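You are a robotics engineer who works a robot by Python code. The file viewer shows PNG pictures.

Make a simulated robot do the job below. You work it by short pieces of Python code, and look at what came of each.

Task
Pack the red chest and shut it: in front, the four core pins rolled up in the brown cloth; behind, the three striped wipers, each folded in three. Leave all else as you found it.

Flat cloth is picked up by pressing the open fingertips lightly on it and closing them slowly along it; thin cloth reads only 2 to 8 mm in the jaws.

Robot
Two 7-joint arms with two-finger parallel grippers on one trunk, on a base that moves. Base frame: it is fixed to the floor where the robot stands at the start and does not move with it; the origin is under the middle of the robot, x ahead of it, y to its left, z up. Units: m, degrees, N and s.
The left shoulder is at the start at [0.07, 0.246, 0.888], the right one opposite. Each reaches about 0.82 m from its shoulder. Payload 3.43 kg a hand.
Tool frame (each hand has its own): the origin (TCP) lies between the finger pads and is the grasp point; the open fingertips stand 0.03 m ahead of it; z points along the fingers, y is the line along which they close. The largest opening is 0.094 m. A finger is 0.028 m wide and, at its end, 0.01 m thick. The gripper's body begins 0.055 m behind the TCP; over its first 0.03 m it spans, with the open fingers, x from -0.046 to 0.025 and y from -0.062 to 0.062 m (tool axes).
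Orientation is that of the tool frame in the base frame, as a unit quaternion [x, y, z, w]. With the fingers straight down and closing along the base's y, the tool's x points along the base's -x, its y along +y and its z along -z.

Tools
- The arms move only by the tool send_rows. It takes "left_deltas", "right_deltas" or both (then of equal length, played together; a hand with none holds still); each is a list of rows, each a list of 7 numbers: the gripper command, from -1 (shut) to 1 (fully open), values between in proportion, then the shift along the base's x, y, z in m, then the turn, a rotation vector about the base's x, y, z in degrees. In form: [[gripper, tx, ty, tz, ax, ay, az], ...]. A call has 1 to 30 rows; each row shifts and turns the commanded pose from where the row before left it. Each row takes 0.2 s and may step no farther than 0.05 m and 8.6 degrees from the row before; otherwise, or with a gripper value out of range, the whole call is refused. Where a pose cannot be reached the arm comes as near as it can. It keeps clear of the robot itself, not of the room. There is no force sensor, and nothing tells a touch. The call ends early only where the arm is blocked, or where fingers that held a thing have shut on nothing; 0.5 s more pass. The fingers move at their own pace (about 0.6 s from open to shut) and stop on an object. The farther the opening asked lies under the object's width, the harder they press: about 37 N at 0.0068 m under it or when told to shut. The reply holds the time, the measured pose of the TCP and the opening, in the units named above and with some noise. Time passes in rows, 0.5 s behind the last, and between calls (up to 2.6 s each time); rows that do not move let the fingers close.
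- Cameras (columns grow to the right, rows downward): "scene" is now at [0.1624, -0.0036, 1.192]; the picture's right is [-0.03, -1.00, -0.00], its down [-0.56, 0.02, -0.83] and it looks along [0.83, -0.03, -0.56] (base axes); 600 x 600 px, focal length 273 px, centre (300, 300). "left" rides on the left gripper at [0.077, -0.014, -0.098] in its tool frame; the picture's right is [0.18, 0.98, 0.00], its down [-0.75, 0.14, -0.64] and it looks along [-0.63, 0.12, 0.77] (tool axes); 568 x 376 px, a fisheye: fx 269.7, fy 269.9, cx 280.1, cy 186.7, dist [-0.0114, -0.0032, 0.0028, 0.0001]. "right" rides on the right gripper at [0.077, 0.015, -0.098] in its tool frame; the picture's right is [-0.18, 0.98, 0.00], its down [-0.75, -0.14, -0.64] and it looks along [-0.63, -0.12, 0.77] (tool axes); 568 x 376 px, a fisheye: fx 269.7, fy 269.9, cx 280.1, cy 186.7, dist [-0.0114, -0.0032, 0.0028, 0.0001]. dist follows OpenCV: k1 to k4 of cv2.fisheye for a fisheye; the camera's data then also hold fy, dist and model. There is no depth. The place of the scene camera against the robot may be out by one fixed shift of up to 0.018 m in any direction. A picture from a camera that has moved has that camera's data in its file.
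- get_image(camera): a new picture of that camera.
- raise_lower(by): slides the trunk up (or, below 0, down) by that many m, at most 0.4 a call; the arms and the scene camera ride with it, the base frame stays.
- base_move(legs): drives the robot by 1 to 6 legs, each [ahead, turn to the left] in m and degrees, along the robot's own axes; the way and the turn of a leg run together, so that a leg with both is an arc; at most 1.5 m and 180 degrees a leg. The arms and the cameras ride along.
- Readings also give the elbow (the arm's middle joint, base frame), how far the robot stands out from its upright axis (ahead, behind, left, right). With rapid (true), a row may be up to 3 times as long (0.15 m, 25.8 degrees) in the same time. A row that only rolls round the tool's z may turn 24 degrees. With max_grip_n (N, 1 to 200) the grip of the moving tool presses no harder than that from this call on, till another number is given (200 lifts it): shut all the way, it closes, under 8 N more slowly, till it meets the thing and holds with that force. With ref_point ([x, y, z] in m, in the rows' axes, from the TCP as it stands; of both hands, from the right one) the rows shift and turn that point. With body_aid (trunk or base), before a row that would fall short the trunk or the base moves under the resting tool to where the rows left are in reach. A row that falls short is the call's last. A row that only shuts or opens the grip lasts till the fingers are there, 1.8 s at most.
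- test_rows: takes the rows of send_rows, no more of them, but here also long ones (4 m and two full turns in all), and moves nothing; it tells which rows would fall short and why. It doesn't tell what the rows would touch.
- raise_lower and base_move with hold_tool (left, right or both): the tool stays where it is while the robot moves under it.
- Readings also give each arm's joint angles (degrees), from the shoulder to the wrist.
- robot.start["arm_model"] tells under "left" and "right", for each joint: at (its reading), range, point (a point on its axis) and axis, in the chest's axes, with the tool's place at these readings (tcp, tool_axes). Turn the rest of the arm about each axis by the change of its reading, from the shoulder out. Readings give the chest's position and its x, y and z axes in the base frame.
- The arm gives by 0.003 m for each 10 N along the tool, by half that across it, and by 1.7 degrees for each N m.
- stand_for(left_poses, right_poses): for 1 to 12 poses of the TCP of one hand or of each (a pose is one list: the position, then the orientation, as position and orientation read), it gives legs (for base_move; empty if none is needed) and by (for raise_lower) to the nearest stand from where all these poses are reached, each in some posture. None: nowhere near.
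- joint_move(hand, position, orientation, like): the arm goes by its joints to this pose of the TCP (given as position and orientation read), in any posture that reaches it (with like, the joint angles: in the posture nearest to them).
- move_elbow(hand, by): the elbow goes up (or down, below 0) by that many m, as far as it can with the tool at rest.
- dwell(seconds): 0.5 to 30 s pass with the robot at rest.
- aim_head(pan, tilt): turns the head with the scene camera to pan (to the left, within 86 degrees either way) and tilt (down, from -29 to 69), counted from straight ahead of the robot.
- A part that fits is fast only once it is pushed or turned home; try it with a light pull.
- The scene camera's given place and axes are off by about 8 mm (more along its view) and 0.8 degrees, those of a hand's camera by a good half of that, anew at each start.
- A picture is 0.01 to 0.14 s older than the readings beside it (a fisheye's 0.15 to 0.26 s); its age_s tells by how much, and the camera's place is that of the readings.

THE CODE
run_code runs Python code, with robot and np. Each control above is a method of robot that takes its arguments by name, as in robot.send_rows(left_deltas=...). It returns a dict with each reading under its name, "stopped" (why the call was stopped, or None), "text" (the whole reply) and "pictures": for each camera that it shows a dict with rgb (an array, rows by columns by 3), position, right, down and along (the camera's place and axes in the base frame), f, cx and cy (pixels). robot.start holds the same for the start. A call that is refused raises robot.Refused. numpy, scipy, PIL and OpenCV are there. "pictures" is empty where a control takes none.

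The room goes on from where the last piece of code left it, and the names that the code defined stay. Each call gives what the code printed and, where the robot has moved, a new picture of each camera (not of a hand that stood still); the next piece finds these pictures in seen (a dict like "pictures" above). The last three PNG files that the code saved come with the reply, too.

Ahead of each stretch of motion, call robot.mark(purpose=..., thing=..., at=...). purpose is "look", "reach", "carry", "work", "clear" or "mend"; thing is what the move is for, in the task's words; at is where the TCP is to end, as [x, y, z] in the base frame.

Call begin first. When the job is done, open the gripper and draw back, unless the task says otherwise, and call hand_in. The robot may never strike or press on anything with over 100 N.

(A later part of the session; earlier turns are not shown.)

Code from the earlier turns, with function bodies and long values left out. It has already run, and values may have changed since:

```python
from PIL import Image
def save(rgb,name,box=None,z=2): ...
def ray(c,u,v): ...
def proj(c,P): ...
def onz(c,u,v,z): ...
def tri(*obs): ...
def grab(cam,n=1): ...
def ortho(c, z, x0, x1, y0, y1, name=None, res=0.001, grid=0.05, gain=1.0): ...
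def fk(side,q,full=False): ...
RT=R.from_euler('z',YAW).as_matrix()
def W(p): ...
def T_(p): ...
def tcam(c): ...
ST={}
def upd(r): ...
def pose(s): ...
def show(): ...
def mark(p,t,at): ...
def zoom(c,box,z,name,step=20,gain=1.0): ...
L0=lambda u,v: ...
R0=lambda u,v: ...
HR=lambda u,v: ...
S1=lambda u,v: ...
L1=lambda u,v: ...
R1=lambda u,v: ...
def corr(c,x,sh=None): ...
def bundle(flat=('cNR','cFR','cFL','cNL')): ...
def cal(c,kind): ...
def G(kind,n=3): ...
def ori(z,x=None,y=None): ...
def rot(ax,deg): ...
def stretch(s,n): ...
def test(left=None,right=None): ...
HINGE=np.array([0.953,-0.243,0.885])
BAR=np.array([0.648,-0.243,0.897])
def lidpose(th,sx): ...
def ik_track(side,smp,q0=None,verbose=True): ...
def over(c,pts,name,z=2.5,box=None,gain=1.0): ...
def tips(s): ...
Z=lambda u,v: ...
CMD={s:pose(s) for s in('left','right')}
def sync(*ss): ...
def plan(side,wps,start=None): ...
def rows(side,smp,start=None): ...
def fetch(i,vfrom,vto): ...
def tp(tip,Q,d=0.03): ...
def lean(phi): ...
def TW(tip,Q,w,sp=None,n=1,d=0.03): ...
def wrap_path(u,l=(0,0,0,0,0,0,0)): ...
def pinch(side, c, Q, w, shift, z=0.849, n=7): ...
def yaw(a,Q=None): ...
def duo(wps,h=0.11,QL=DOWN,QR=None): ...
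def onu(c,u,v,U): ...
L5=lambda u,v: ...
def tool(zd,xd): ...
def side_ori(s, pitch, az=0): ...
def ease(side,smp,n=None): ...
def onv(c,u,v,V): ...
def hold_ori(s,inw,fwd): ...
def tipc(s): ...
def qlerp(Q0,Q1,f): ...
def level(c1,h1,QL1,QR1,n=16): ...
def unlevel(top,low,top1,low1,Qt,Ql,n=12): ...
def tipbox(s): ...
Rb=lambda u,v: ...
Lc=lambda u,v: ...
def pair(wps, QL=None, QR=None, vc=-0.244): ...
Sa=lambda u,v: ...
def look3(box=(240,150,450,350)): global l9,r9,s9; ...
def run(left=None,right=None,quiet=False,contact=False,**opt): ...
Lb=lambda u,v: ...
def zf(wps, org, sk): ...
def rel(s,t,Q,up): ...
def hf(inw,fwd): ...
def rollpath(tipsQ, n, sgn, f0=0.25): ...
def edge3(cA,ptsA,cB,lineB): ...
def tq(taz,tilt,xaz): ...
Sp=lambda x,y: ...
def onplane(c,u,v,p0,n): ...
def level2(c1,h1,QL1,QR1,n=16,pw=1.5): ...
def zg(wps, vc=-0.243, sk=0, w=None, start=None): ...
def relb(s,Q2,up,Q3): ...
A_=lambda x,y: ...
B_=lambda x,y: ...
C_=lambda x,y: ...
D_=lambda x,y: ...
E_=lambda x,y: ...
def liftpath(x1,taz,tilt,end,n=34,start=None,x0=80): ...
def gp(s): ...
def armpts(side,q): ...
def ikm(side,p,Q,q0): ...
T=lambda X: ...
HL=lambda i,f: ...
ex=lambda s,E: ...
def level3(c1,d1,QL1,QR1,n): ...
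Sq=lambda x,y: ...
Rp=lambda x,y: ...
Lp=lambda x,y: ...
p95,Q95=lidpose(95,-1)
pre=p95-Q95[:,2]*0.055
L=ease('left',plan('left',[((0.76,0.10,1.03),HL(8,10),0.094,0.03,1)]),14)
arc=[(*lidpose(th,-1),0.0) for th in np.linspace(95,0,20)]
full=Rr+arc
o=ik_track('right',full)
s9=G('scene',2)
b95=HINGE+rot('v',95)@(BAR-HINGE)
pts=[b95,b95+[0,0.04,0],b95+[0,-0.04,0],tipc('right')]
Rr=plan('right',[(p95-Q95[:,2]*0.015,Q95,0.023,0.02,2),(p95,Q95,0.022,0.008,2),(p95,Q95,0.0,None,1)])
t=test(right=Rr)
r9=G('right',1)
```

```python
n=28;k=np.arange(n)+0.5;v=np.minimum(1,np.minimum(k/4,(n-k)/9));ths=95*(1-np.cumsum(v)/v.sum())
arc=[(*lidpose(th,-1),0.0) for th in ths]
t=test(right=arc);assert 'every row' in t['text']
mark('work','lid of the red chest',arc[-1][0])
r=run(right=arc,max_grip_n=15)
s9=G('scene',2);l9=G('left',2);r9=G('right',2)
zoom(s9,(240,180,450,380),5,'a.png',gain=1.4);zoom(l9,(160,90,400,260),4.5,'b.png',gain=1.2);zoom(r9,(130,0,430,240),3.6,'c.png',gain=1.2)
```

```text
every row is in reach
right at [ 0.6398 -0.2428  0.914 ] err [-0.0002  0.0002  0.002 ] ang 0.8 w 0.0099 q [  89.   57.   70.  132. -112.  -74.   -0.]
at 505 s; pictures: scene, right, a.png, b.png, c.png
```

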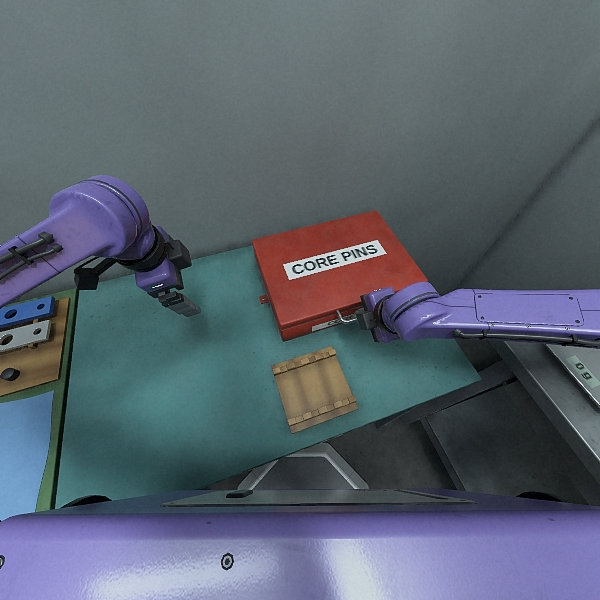

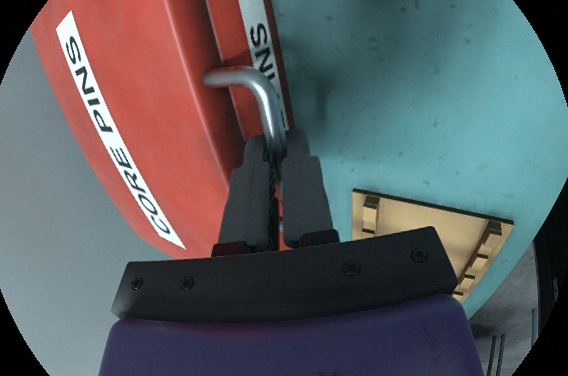

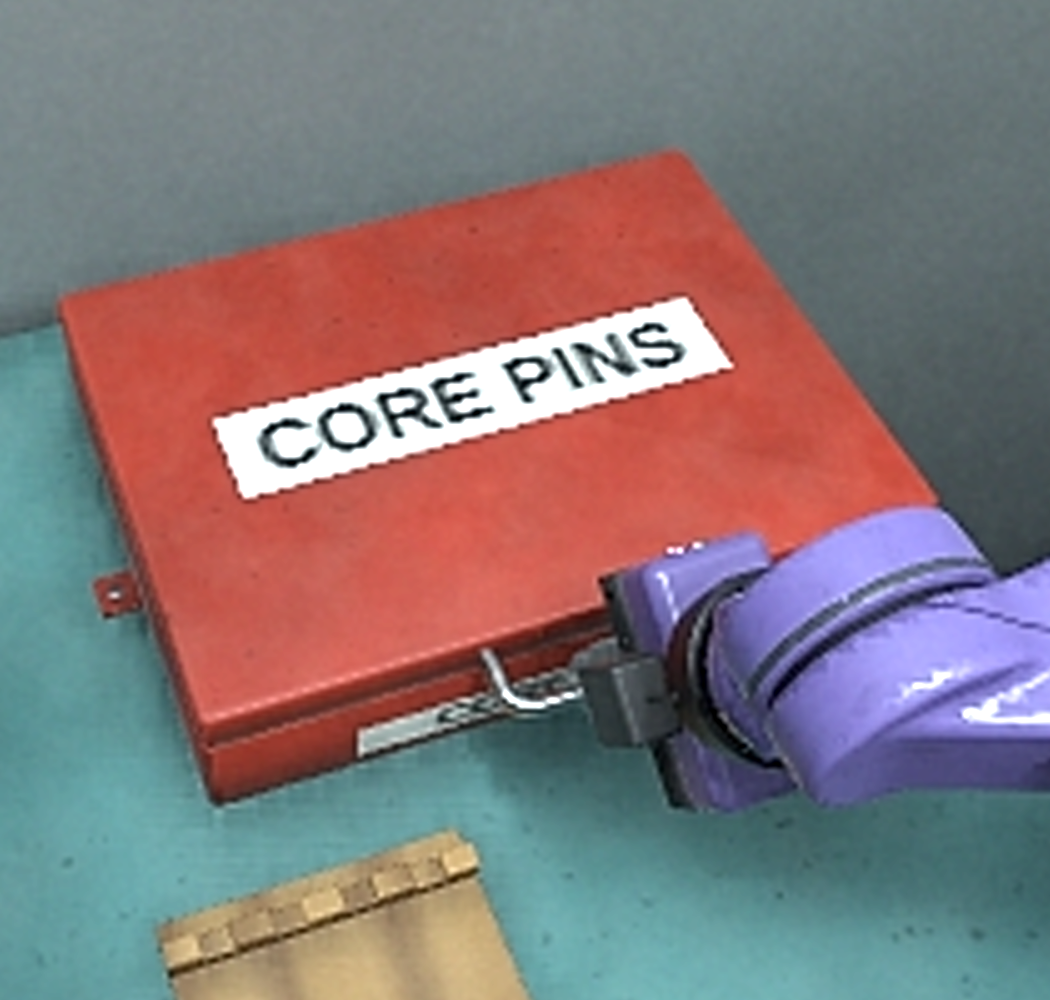

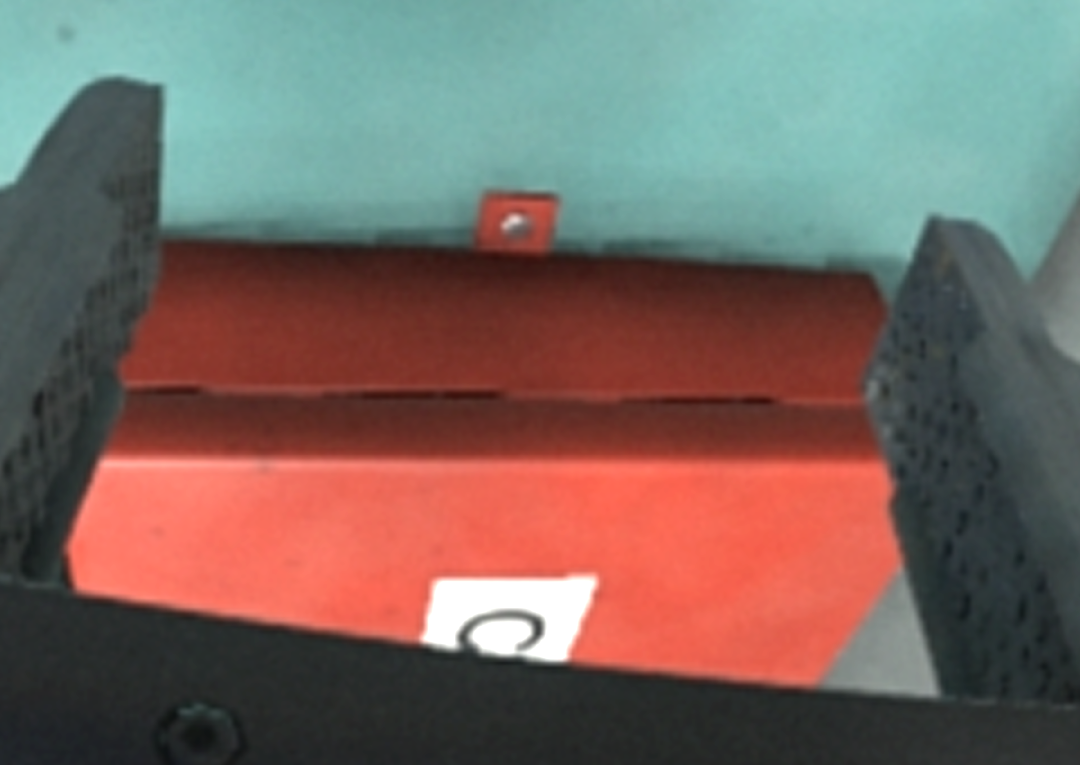

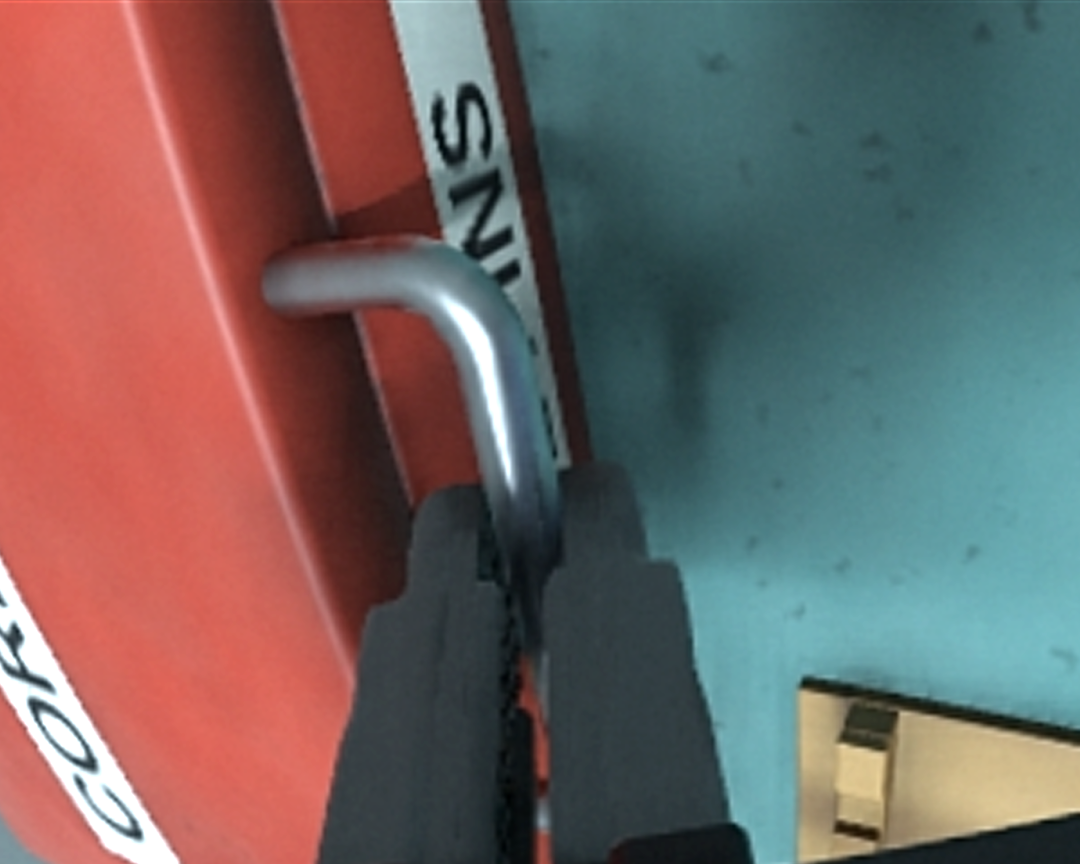

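```python
p0,Q0=lidpose(0,-1)
Rr=plan('right',[(p0,Q0,0.021,None,2),(p0-Q0[:,2]*0.012,Q0,0.021,0.012,1),(p0-Q0[:,2]*0.04,Q0,0.023,0.015,2),((0.63,-0.26,1.02),rot('v',-12)@Q0,0.06,0.028,3),((0.65,-0.28,1.08),rot('v',-20)@Q0,0.094,0.02,3)])
t=test(right=Rr);assert 'every row' in t['text']
ik_track('right',Rr)
mark('clear','red chest',Rr[-1][0])
r=run(right=Rr,max_grip_n=200)
s9=G('scene',2);l9=G('left',2);r9=G('right',2)
zoom(s9,(240,190,450,450),4,'a.png',gain=1.4);zoom(l9,(160,90,400,260),4.5,'b.png',gain=1.2)
st=robot.start['pictures']['scene'];Image.fromarray(np.array(st['rgb']).astype(np.uint8)).resize((900,900)).save('c.png')
```

```text
right hand would fall short: row 8 (row 8: joint 4 at its end (1 is at the shoulder); short by 0.008 m and 1.0 degrees; another posture of the arm reaches the last pose; with body_aid the robot looks for a place from which the rows are in reach)
Traceback (most recent call last):
  File "code169", line 3, in <module>
    t=test(right=Rr);assert 'every row' in t['text']
                            ^^^^^^^^^^^^^^^^^^^^^^^^
AssertionError
at 505 s; pictures: scene
```

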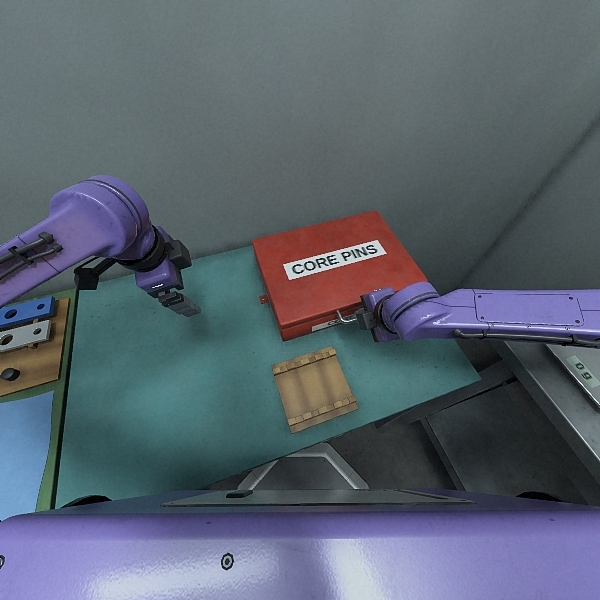

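```python
Rr=plan('right',[(p0,Q0,0.021,None,2),(p0-Q0[:,2]*0.012,Q0,0.021,0.012,1),(p0-Q0[:,2]*0.035,Q0,0.023,0.015,2),((0.63,-0.26,1.01),rot('v',8)@Q0,0.06,0.028,3),((0.645,-0.28,1.06),rot('v',12)@Q0,0.094,0.02,3)])
print(Rr[-1][1][:,2])
t=test(right=Rr);assert 'every row' in t['text']
ik_track('right',Rr)
mark('clear','red chest',Rr[-1][0])
r=run(right=Rr,max_grip_n=200)
s9=G('scene',2);l9=G('left',2);r9=G('right',2)
zoom(s9,(240,190,450,450),4,'a.png',gain=1.4);zoom(l9,(160,90,400,260),4.5,'b.png',gain=1.2)
st=robot.start['pictures']['scene'];Image.fromarray(np.array(st['rgb']).astype(np.uint8)).resize((900,900)).save('c.png')
```

```text
[ 0.2756  0.     -0.9613]
every row is in reach
(array([  89.,   57.,   70.,  132., -111.,  -74.,   -0.]), 0.0)
(array([  89.,   57.,   70.,  132., -111.,  -74.,   -0.]), 0.0)
(array([  90.,   58.,   70.,  134., -110.,  -75.,   -0.]), 0.0)
(array([  92.,   59.,   71.,  136., -108.,  -76.,    0.]), 0.0)
(array([  93.,   60.,   71.,  137., -106.,  -77.,    0.]), 0.0)
(array([ 97.,  61.,  73., 136., -96., -80.,  -3.]), 0.0)
(array([100.,  61.,  75., 135., -87., -83.,  -6.]), 0.0)
(array([103.,  60.,  77., 133., -78., -87.,  -8.]), 0.0)
(array([105.,  60.,  78., 131., -72., -89., -10.]), 0.0)
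(array([107.,  60.,  79., 128., -67., -91., -12.]), 0.0)
(array([109.,  59.,  80., 125., -62., -94., -13.]), 0.0)
(array([109.,  59.,  80., 125., -62., -94., -13.]), 0.0)
right at [ 0.6444 -0.2801  1.0602] err [-0.0006 -0.0001  0.0002] ang 0.4 w 0.0938 q [109.  59.  80. 126. -62. -94. -14.]
at 508 s; pictures: scene, right, a.png, b.png, c.png
```

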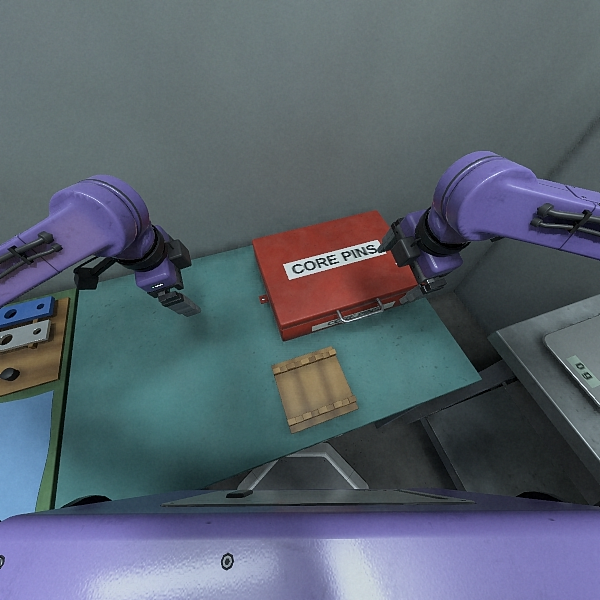

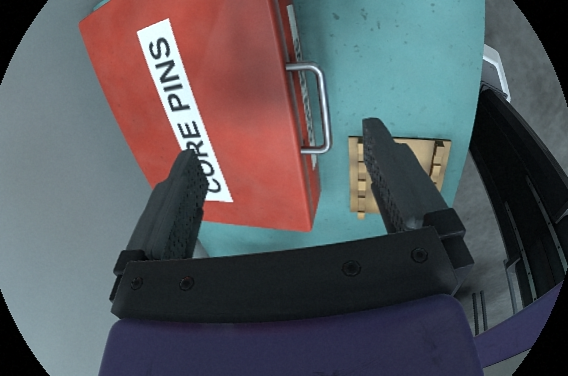

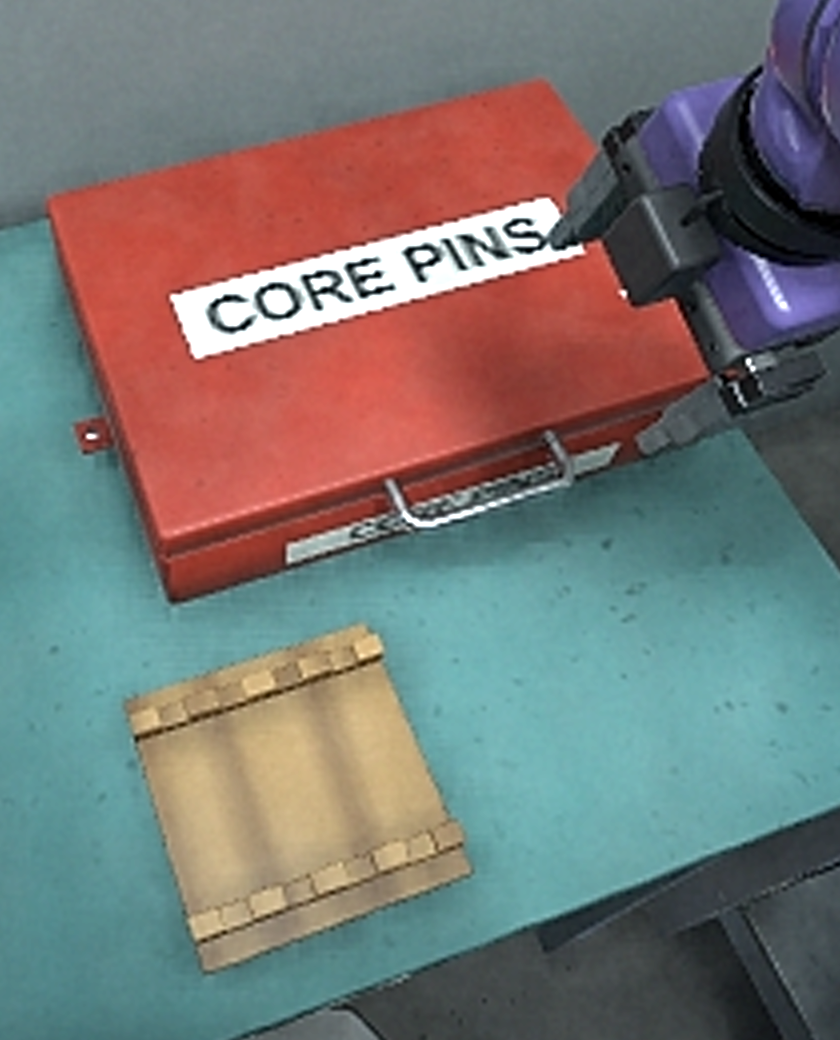

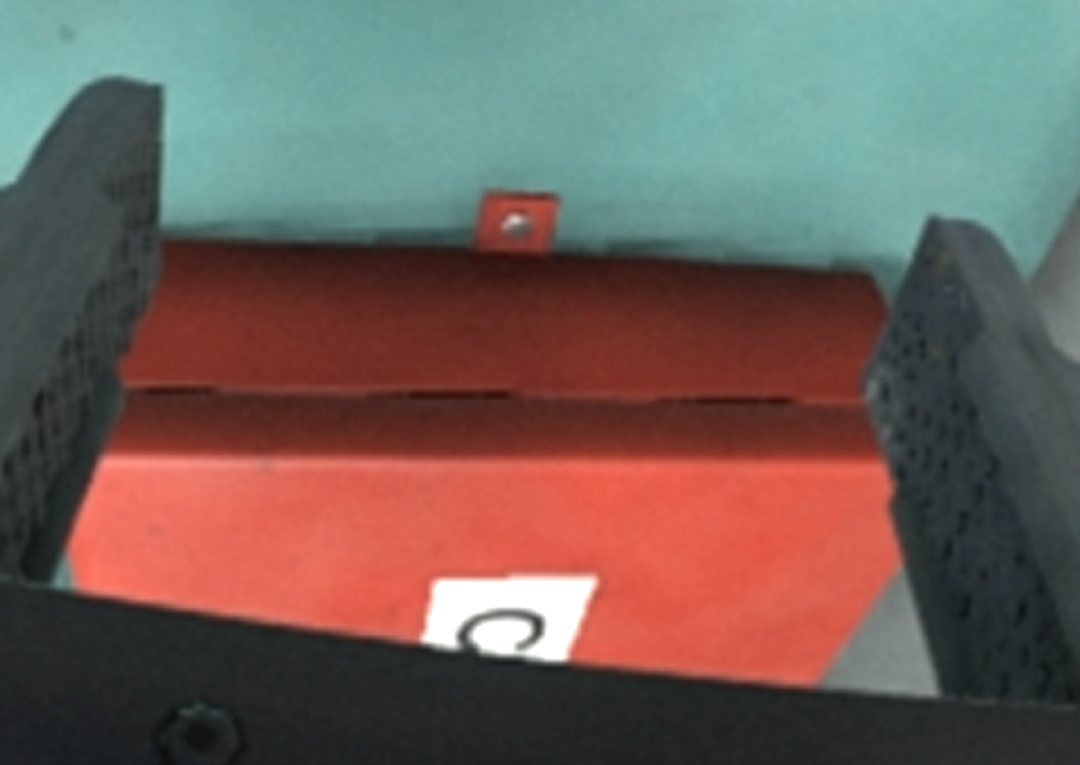

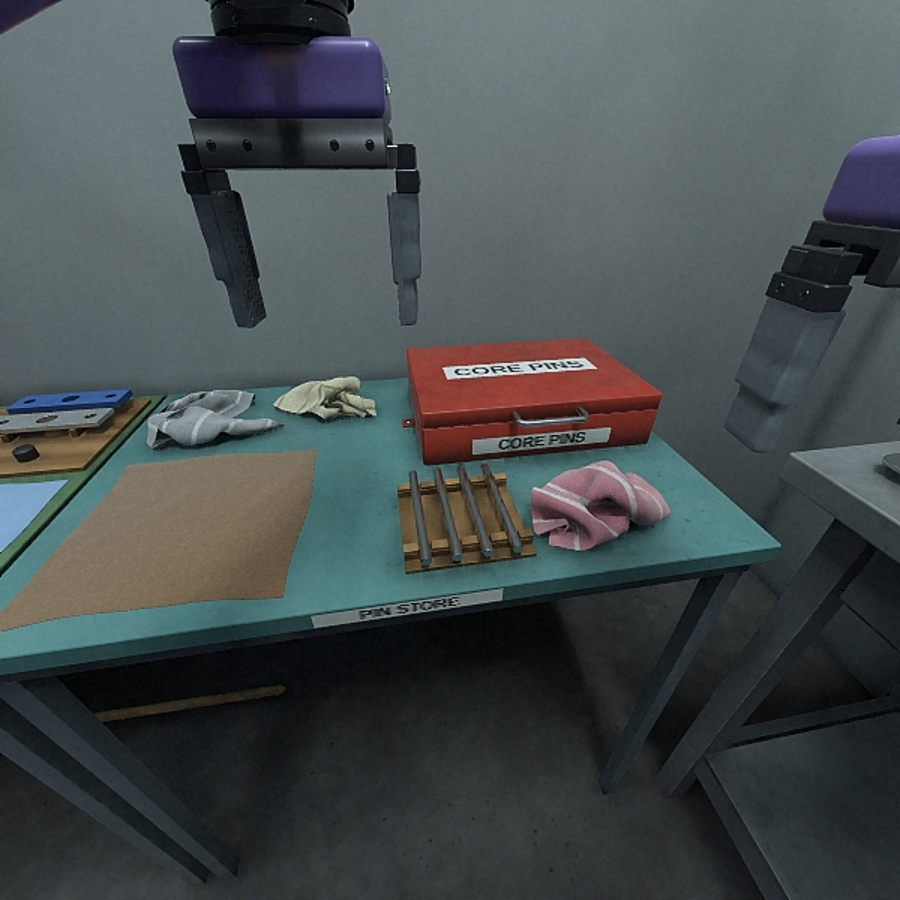

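Request:
hand_in()

```text
Handed in.
```

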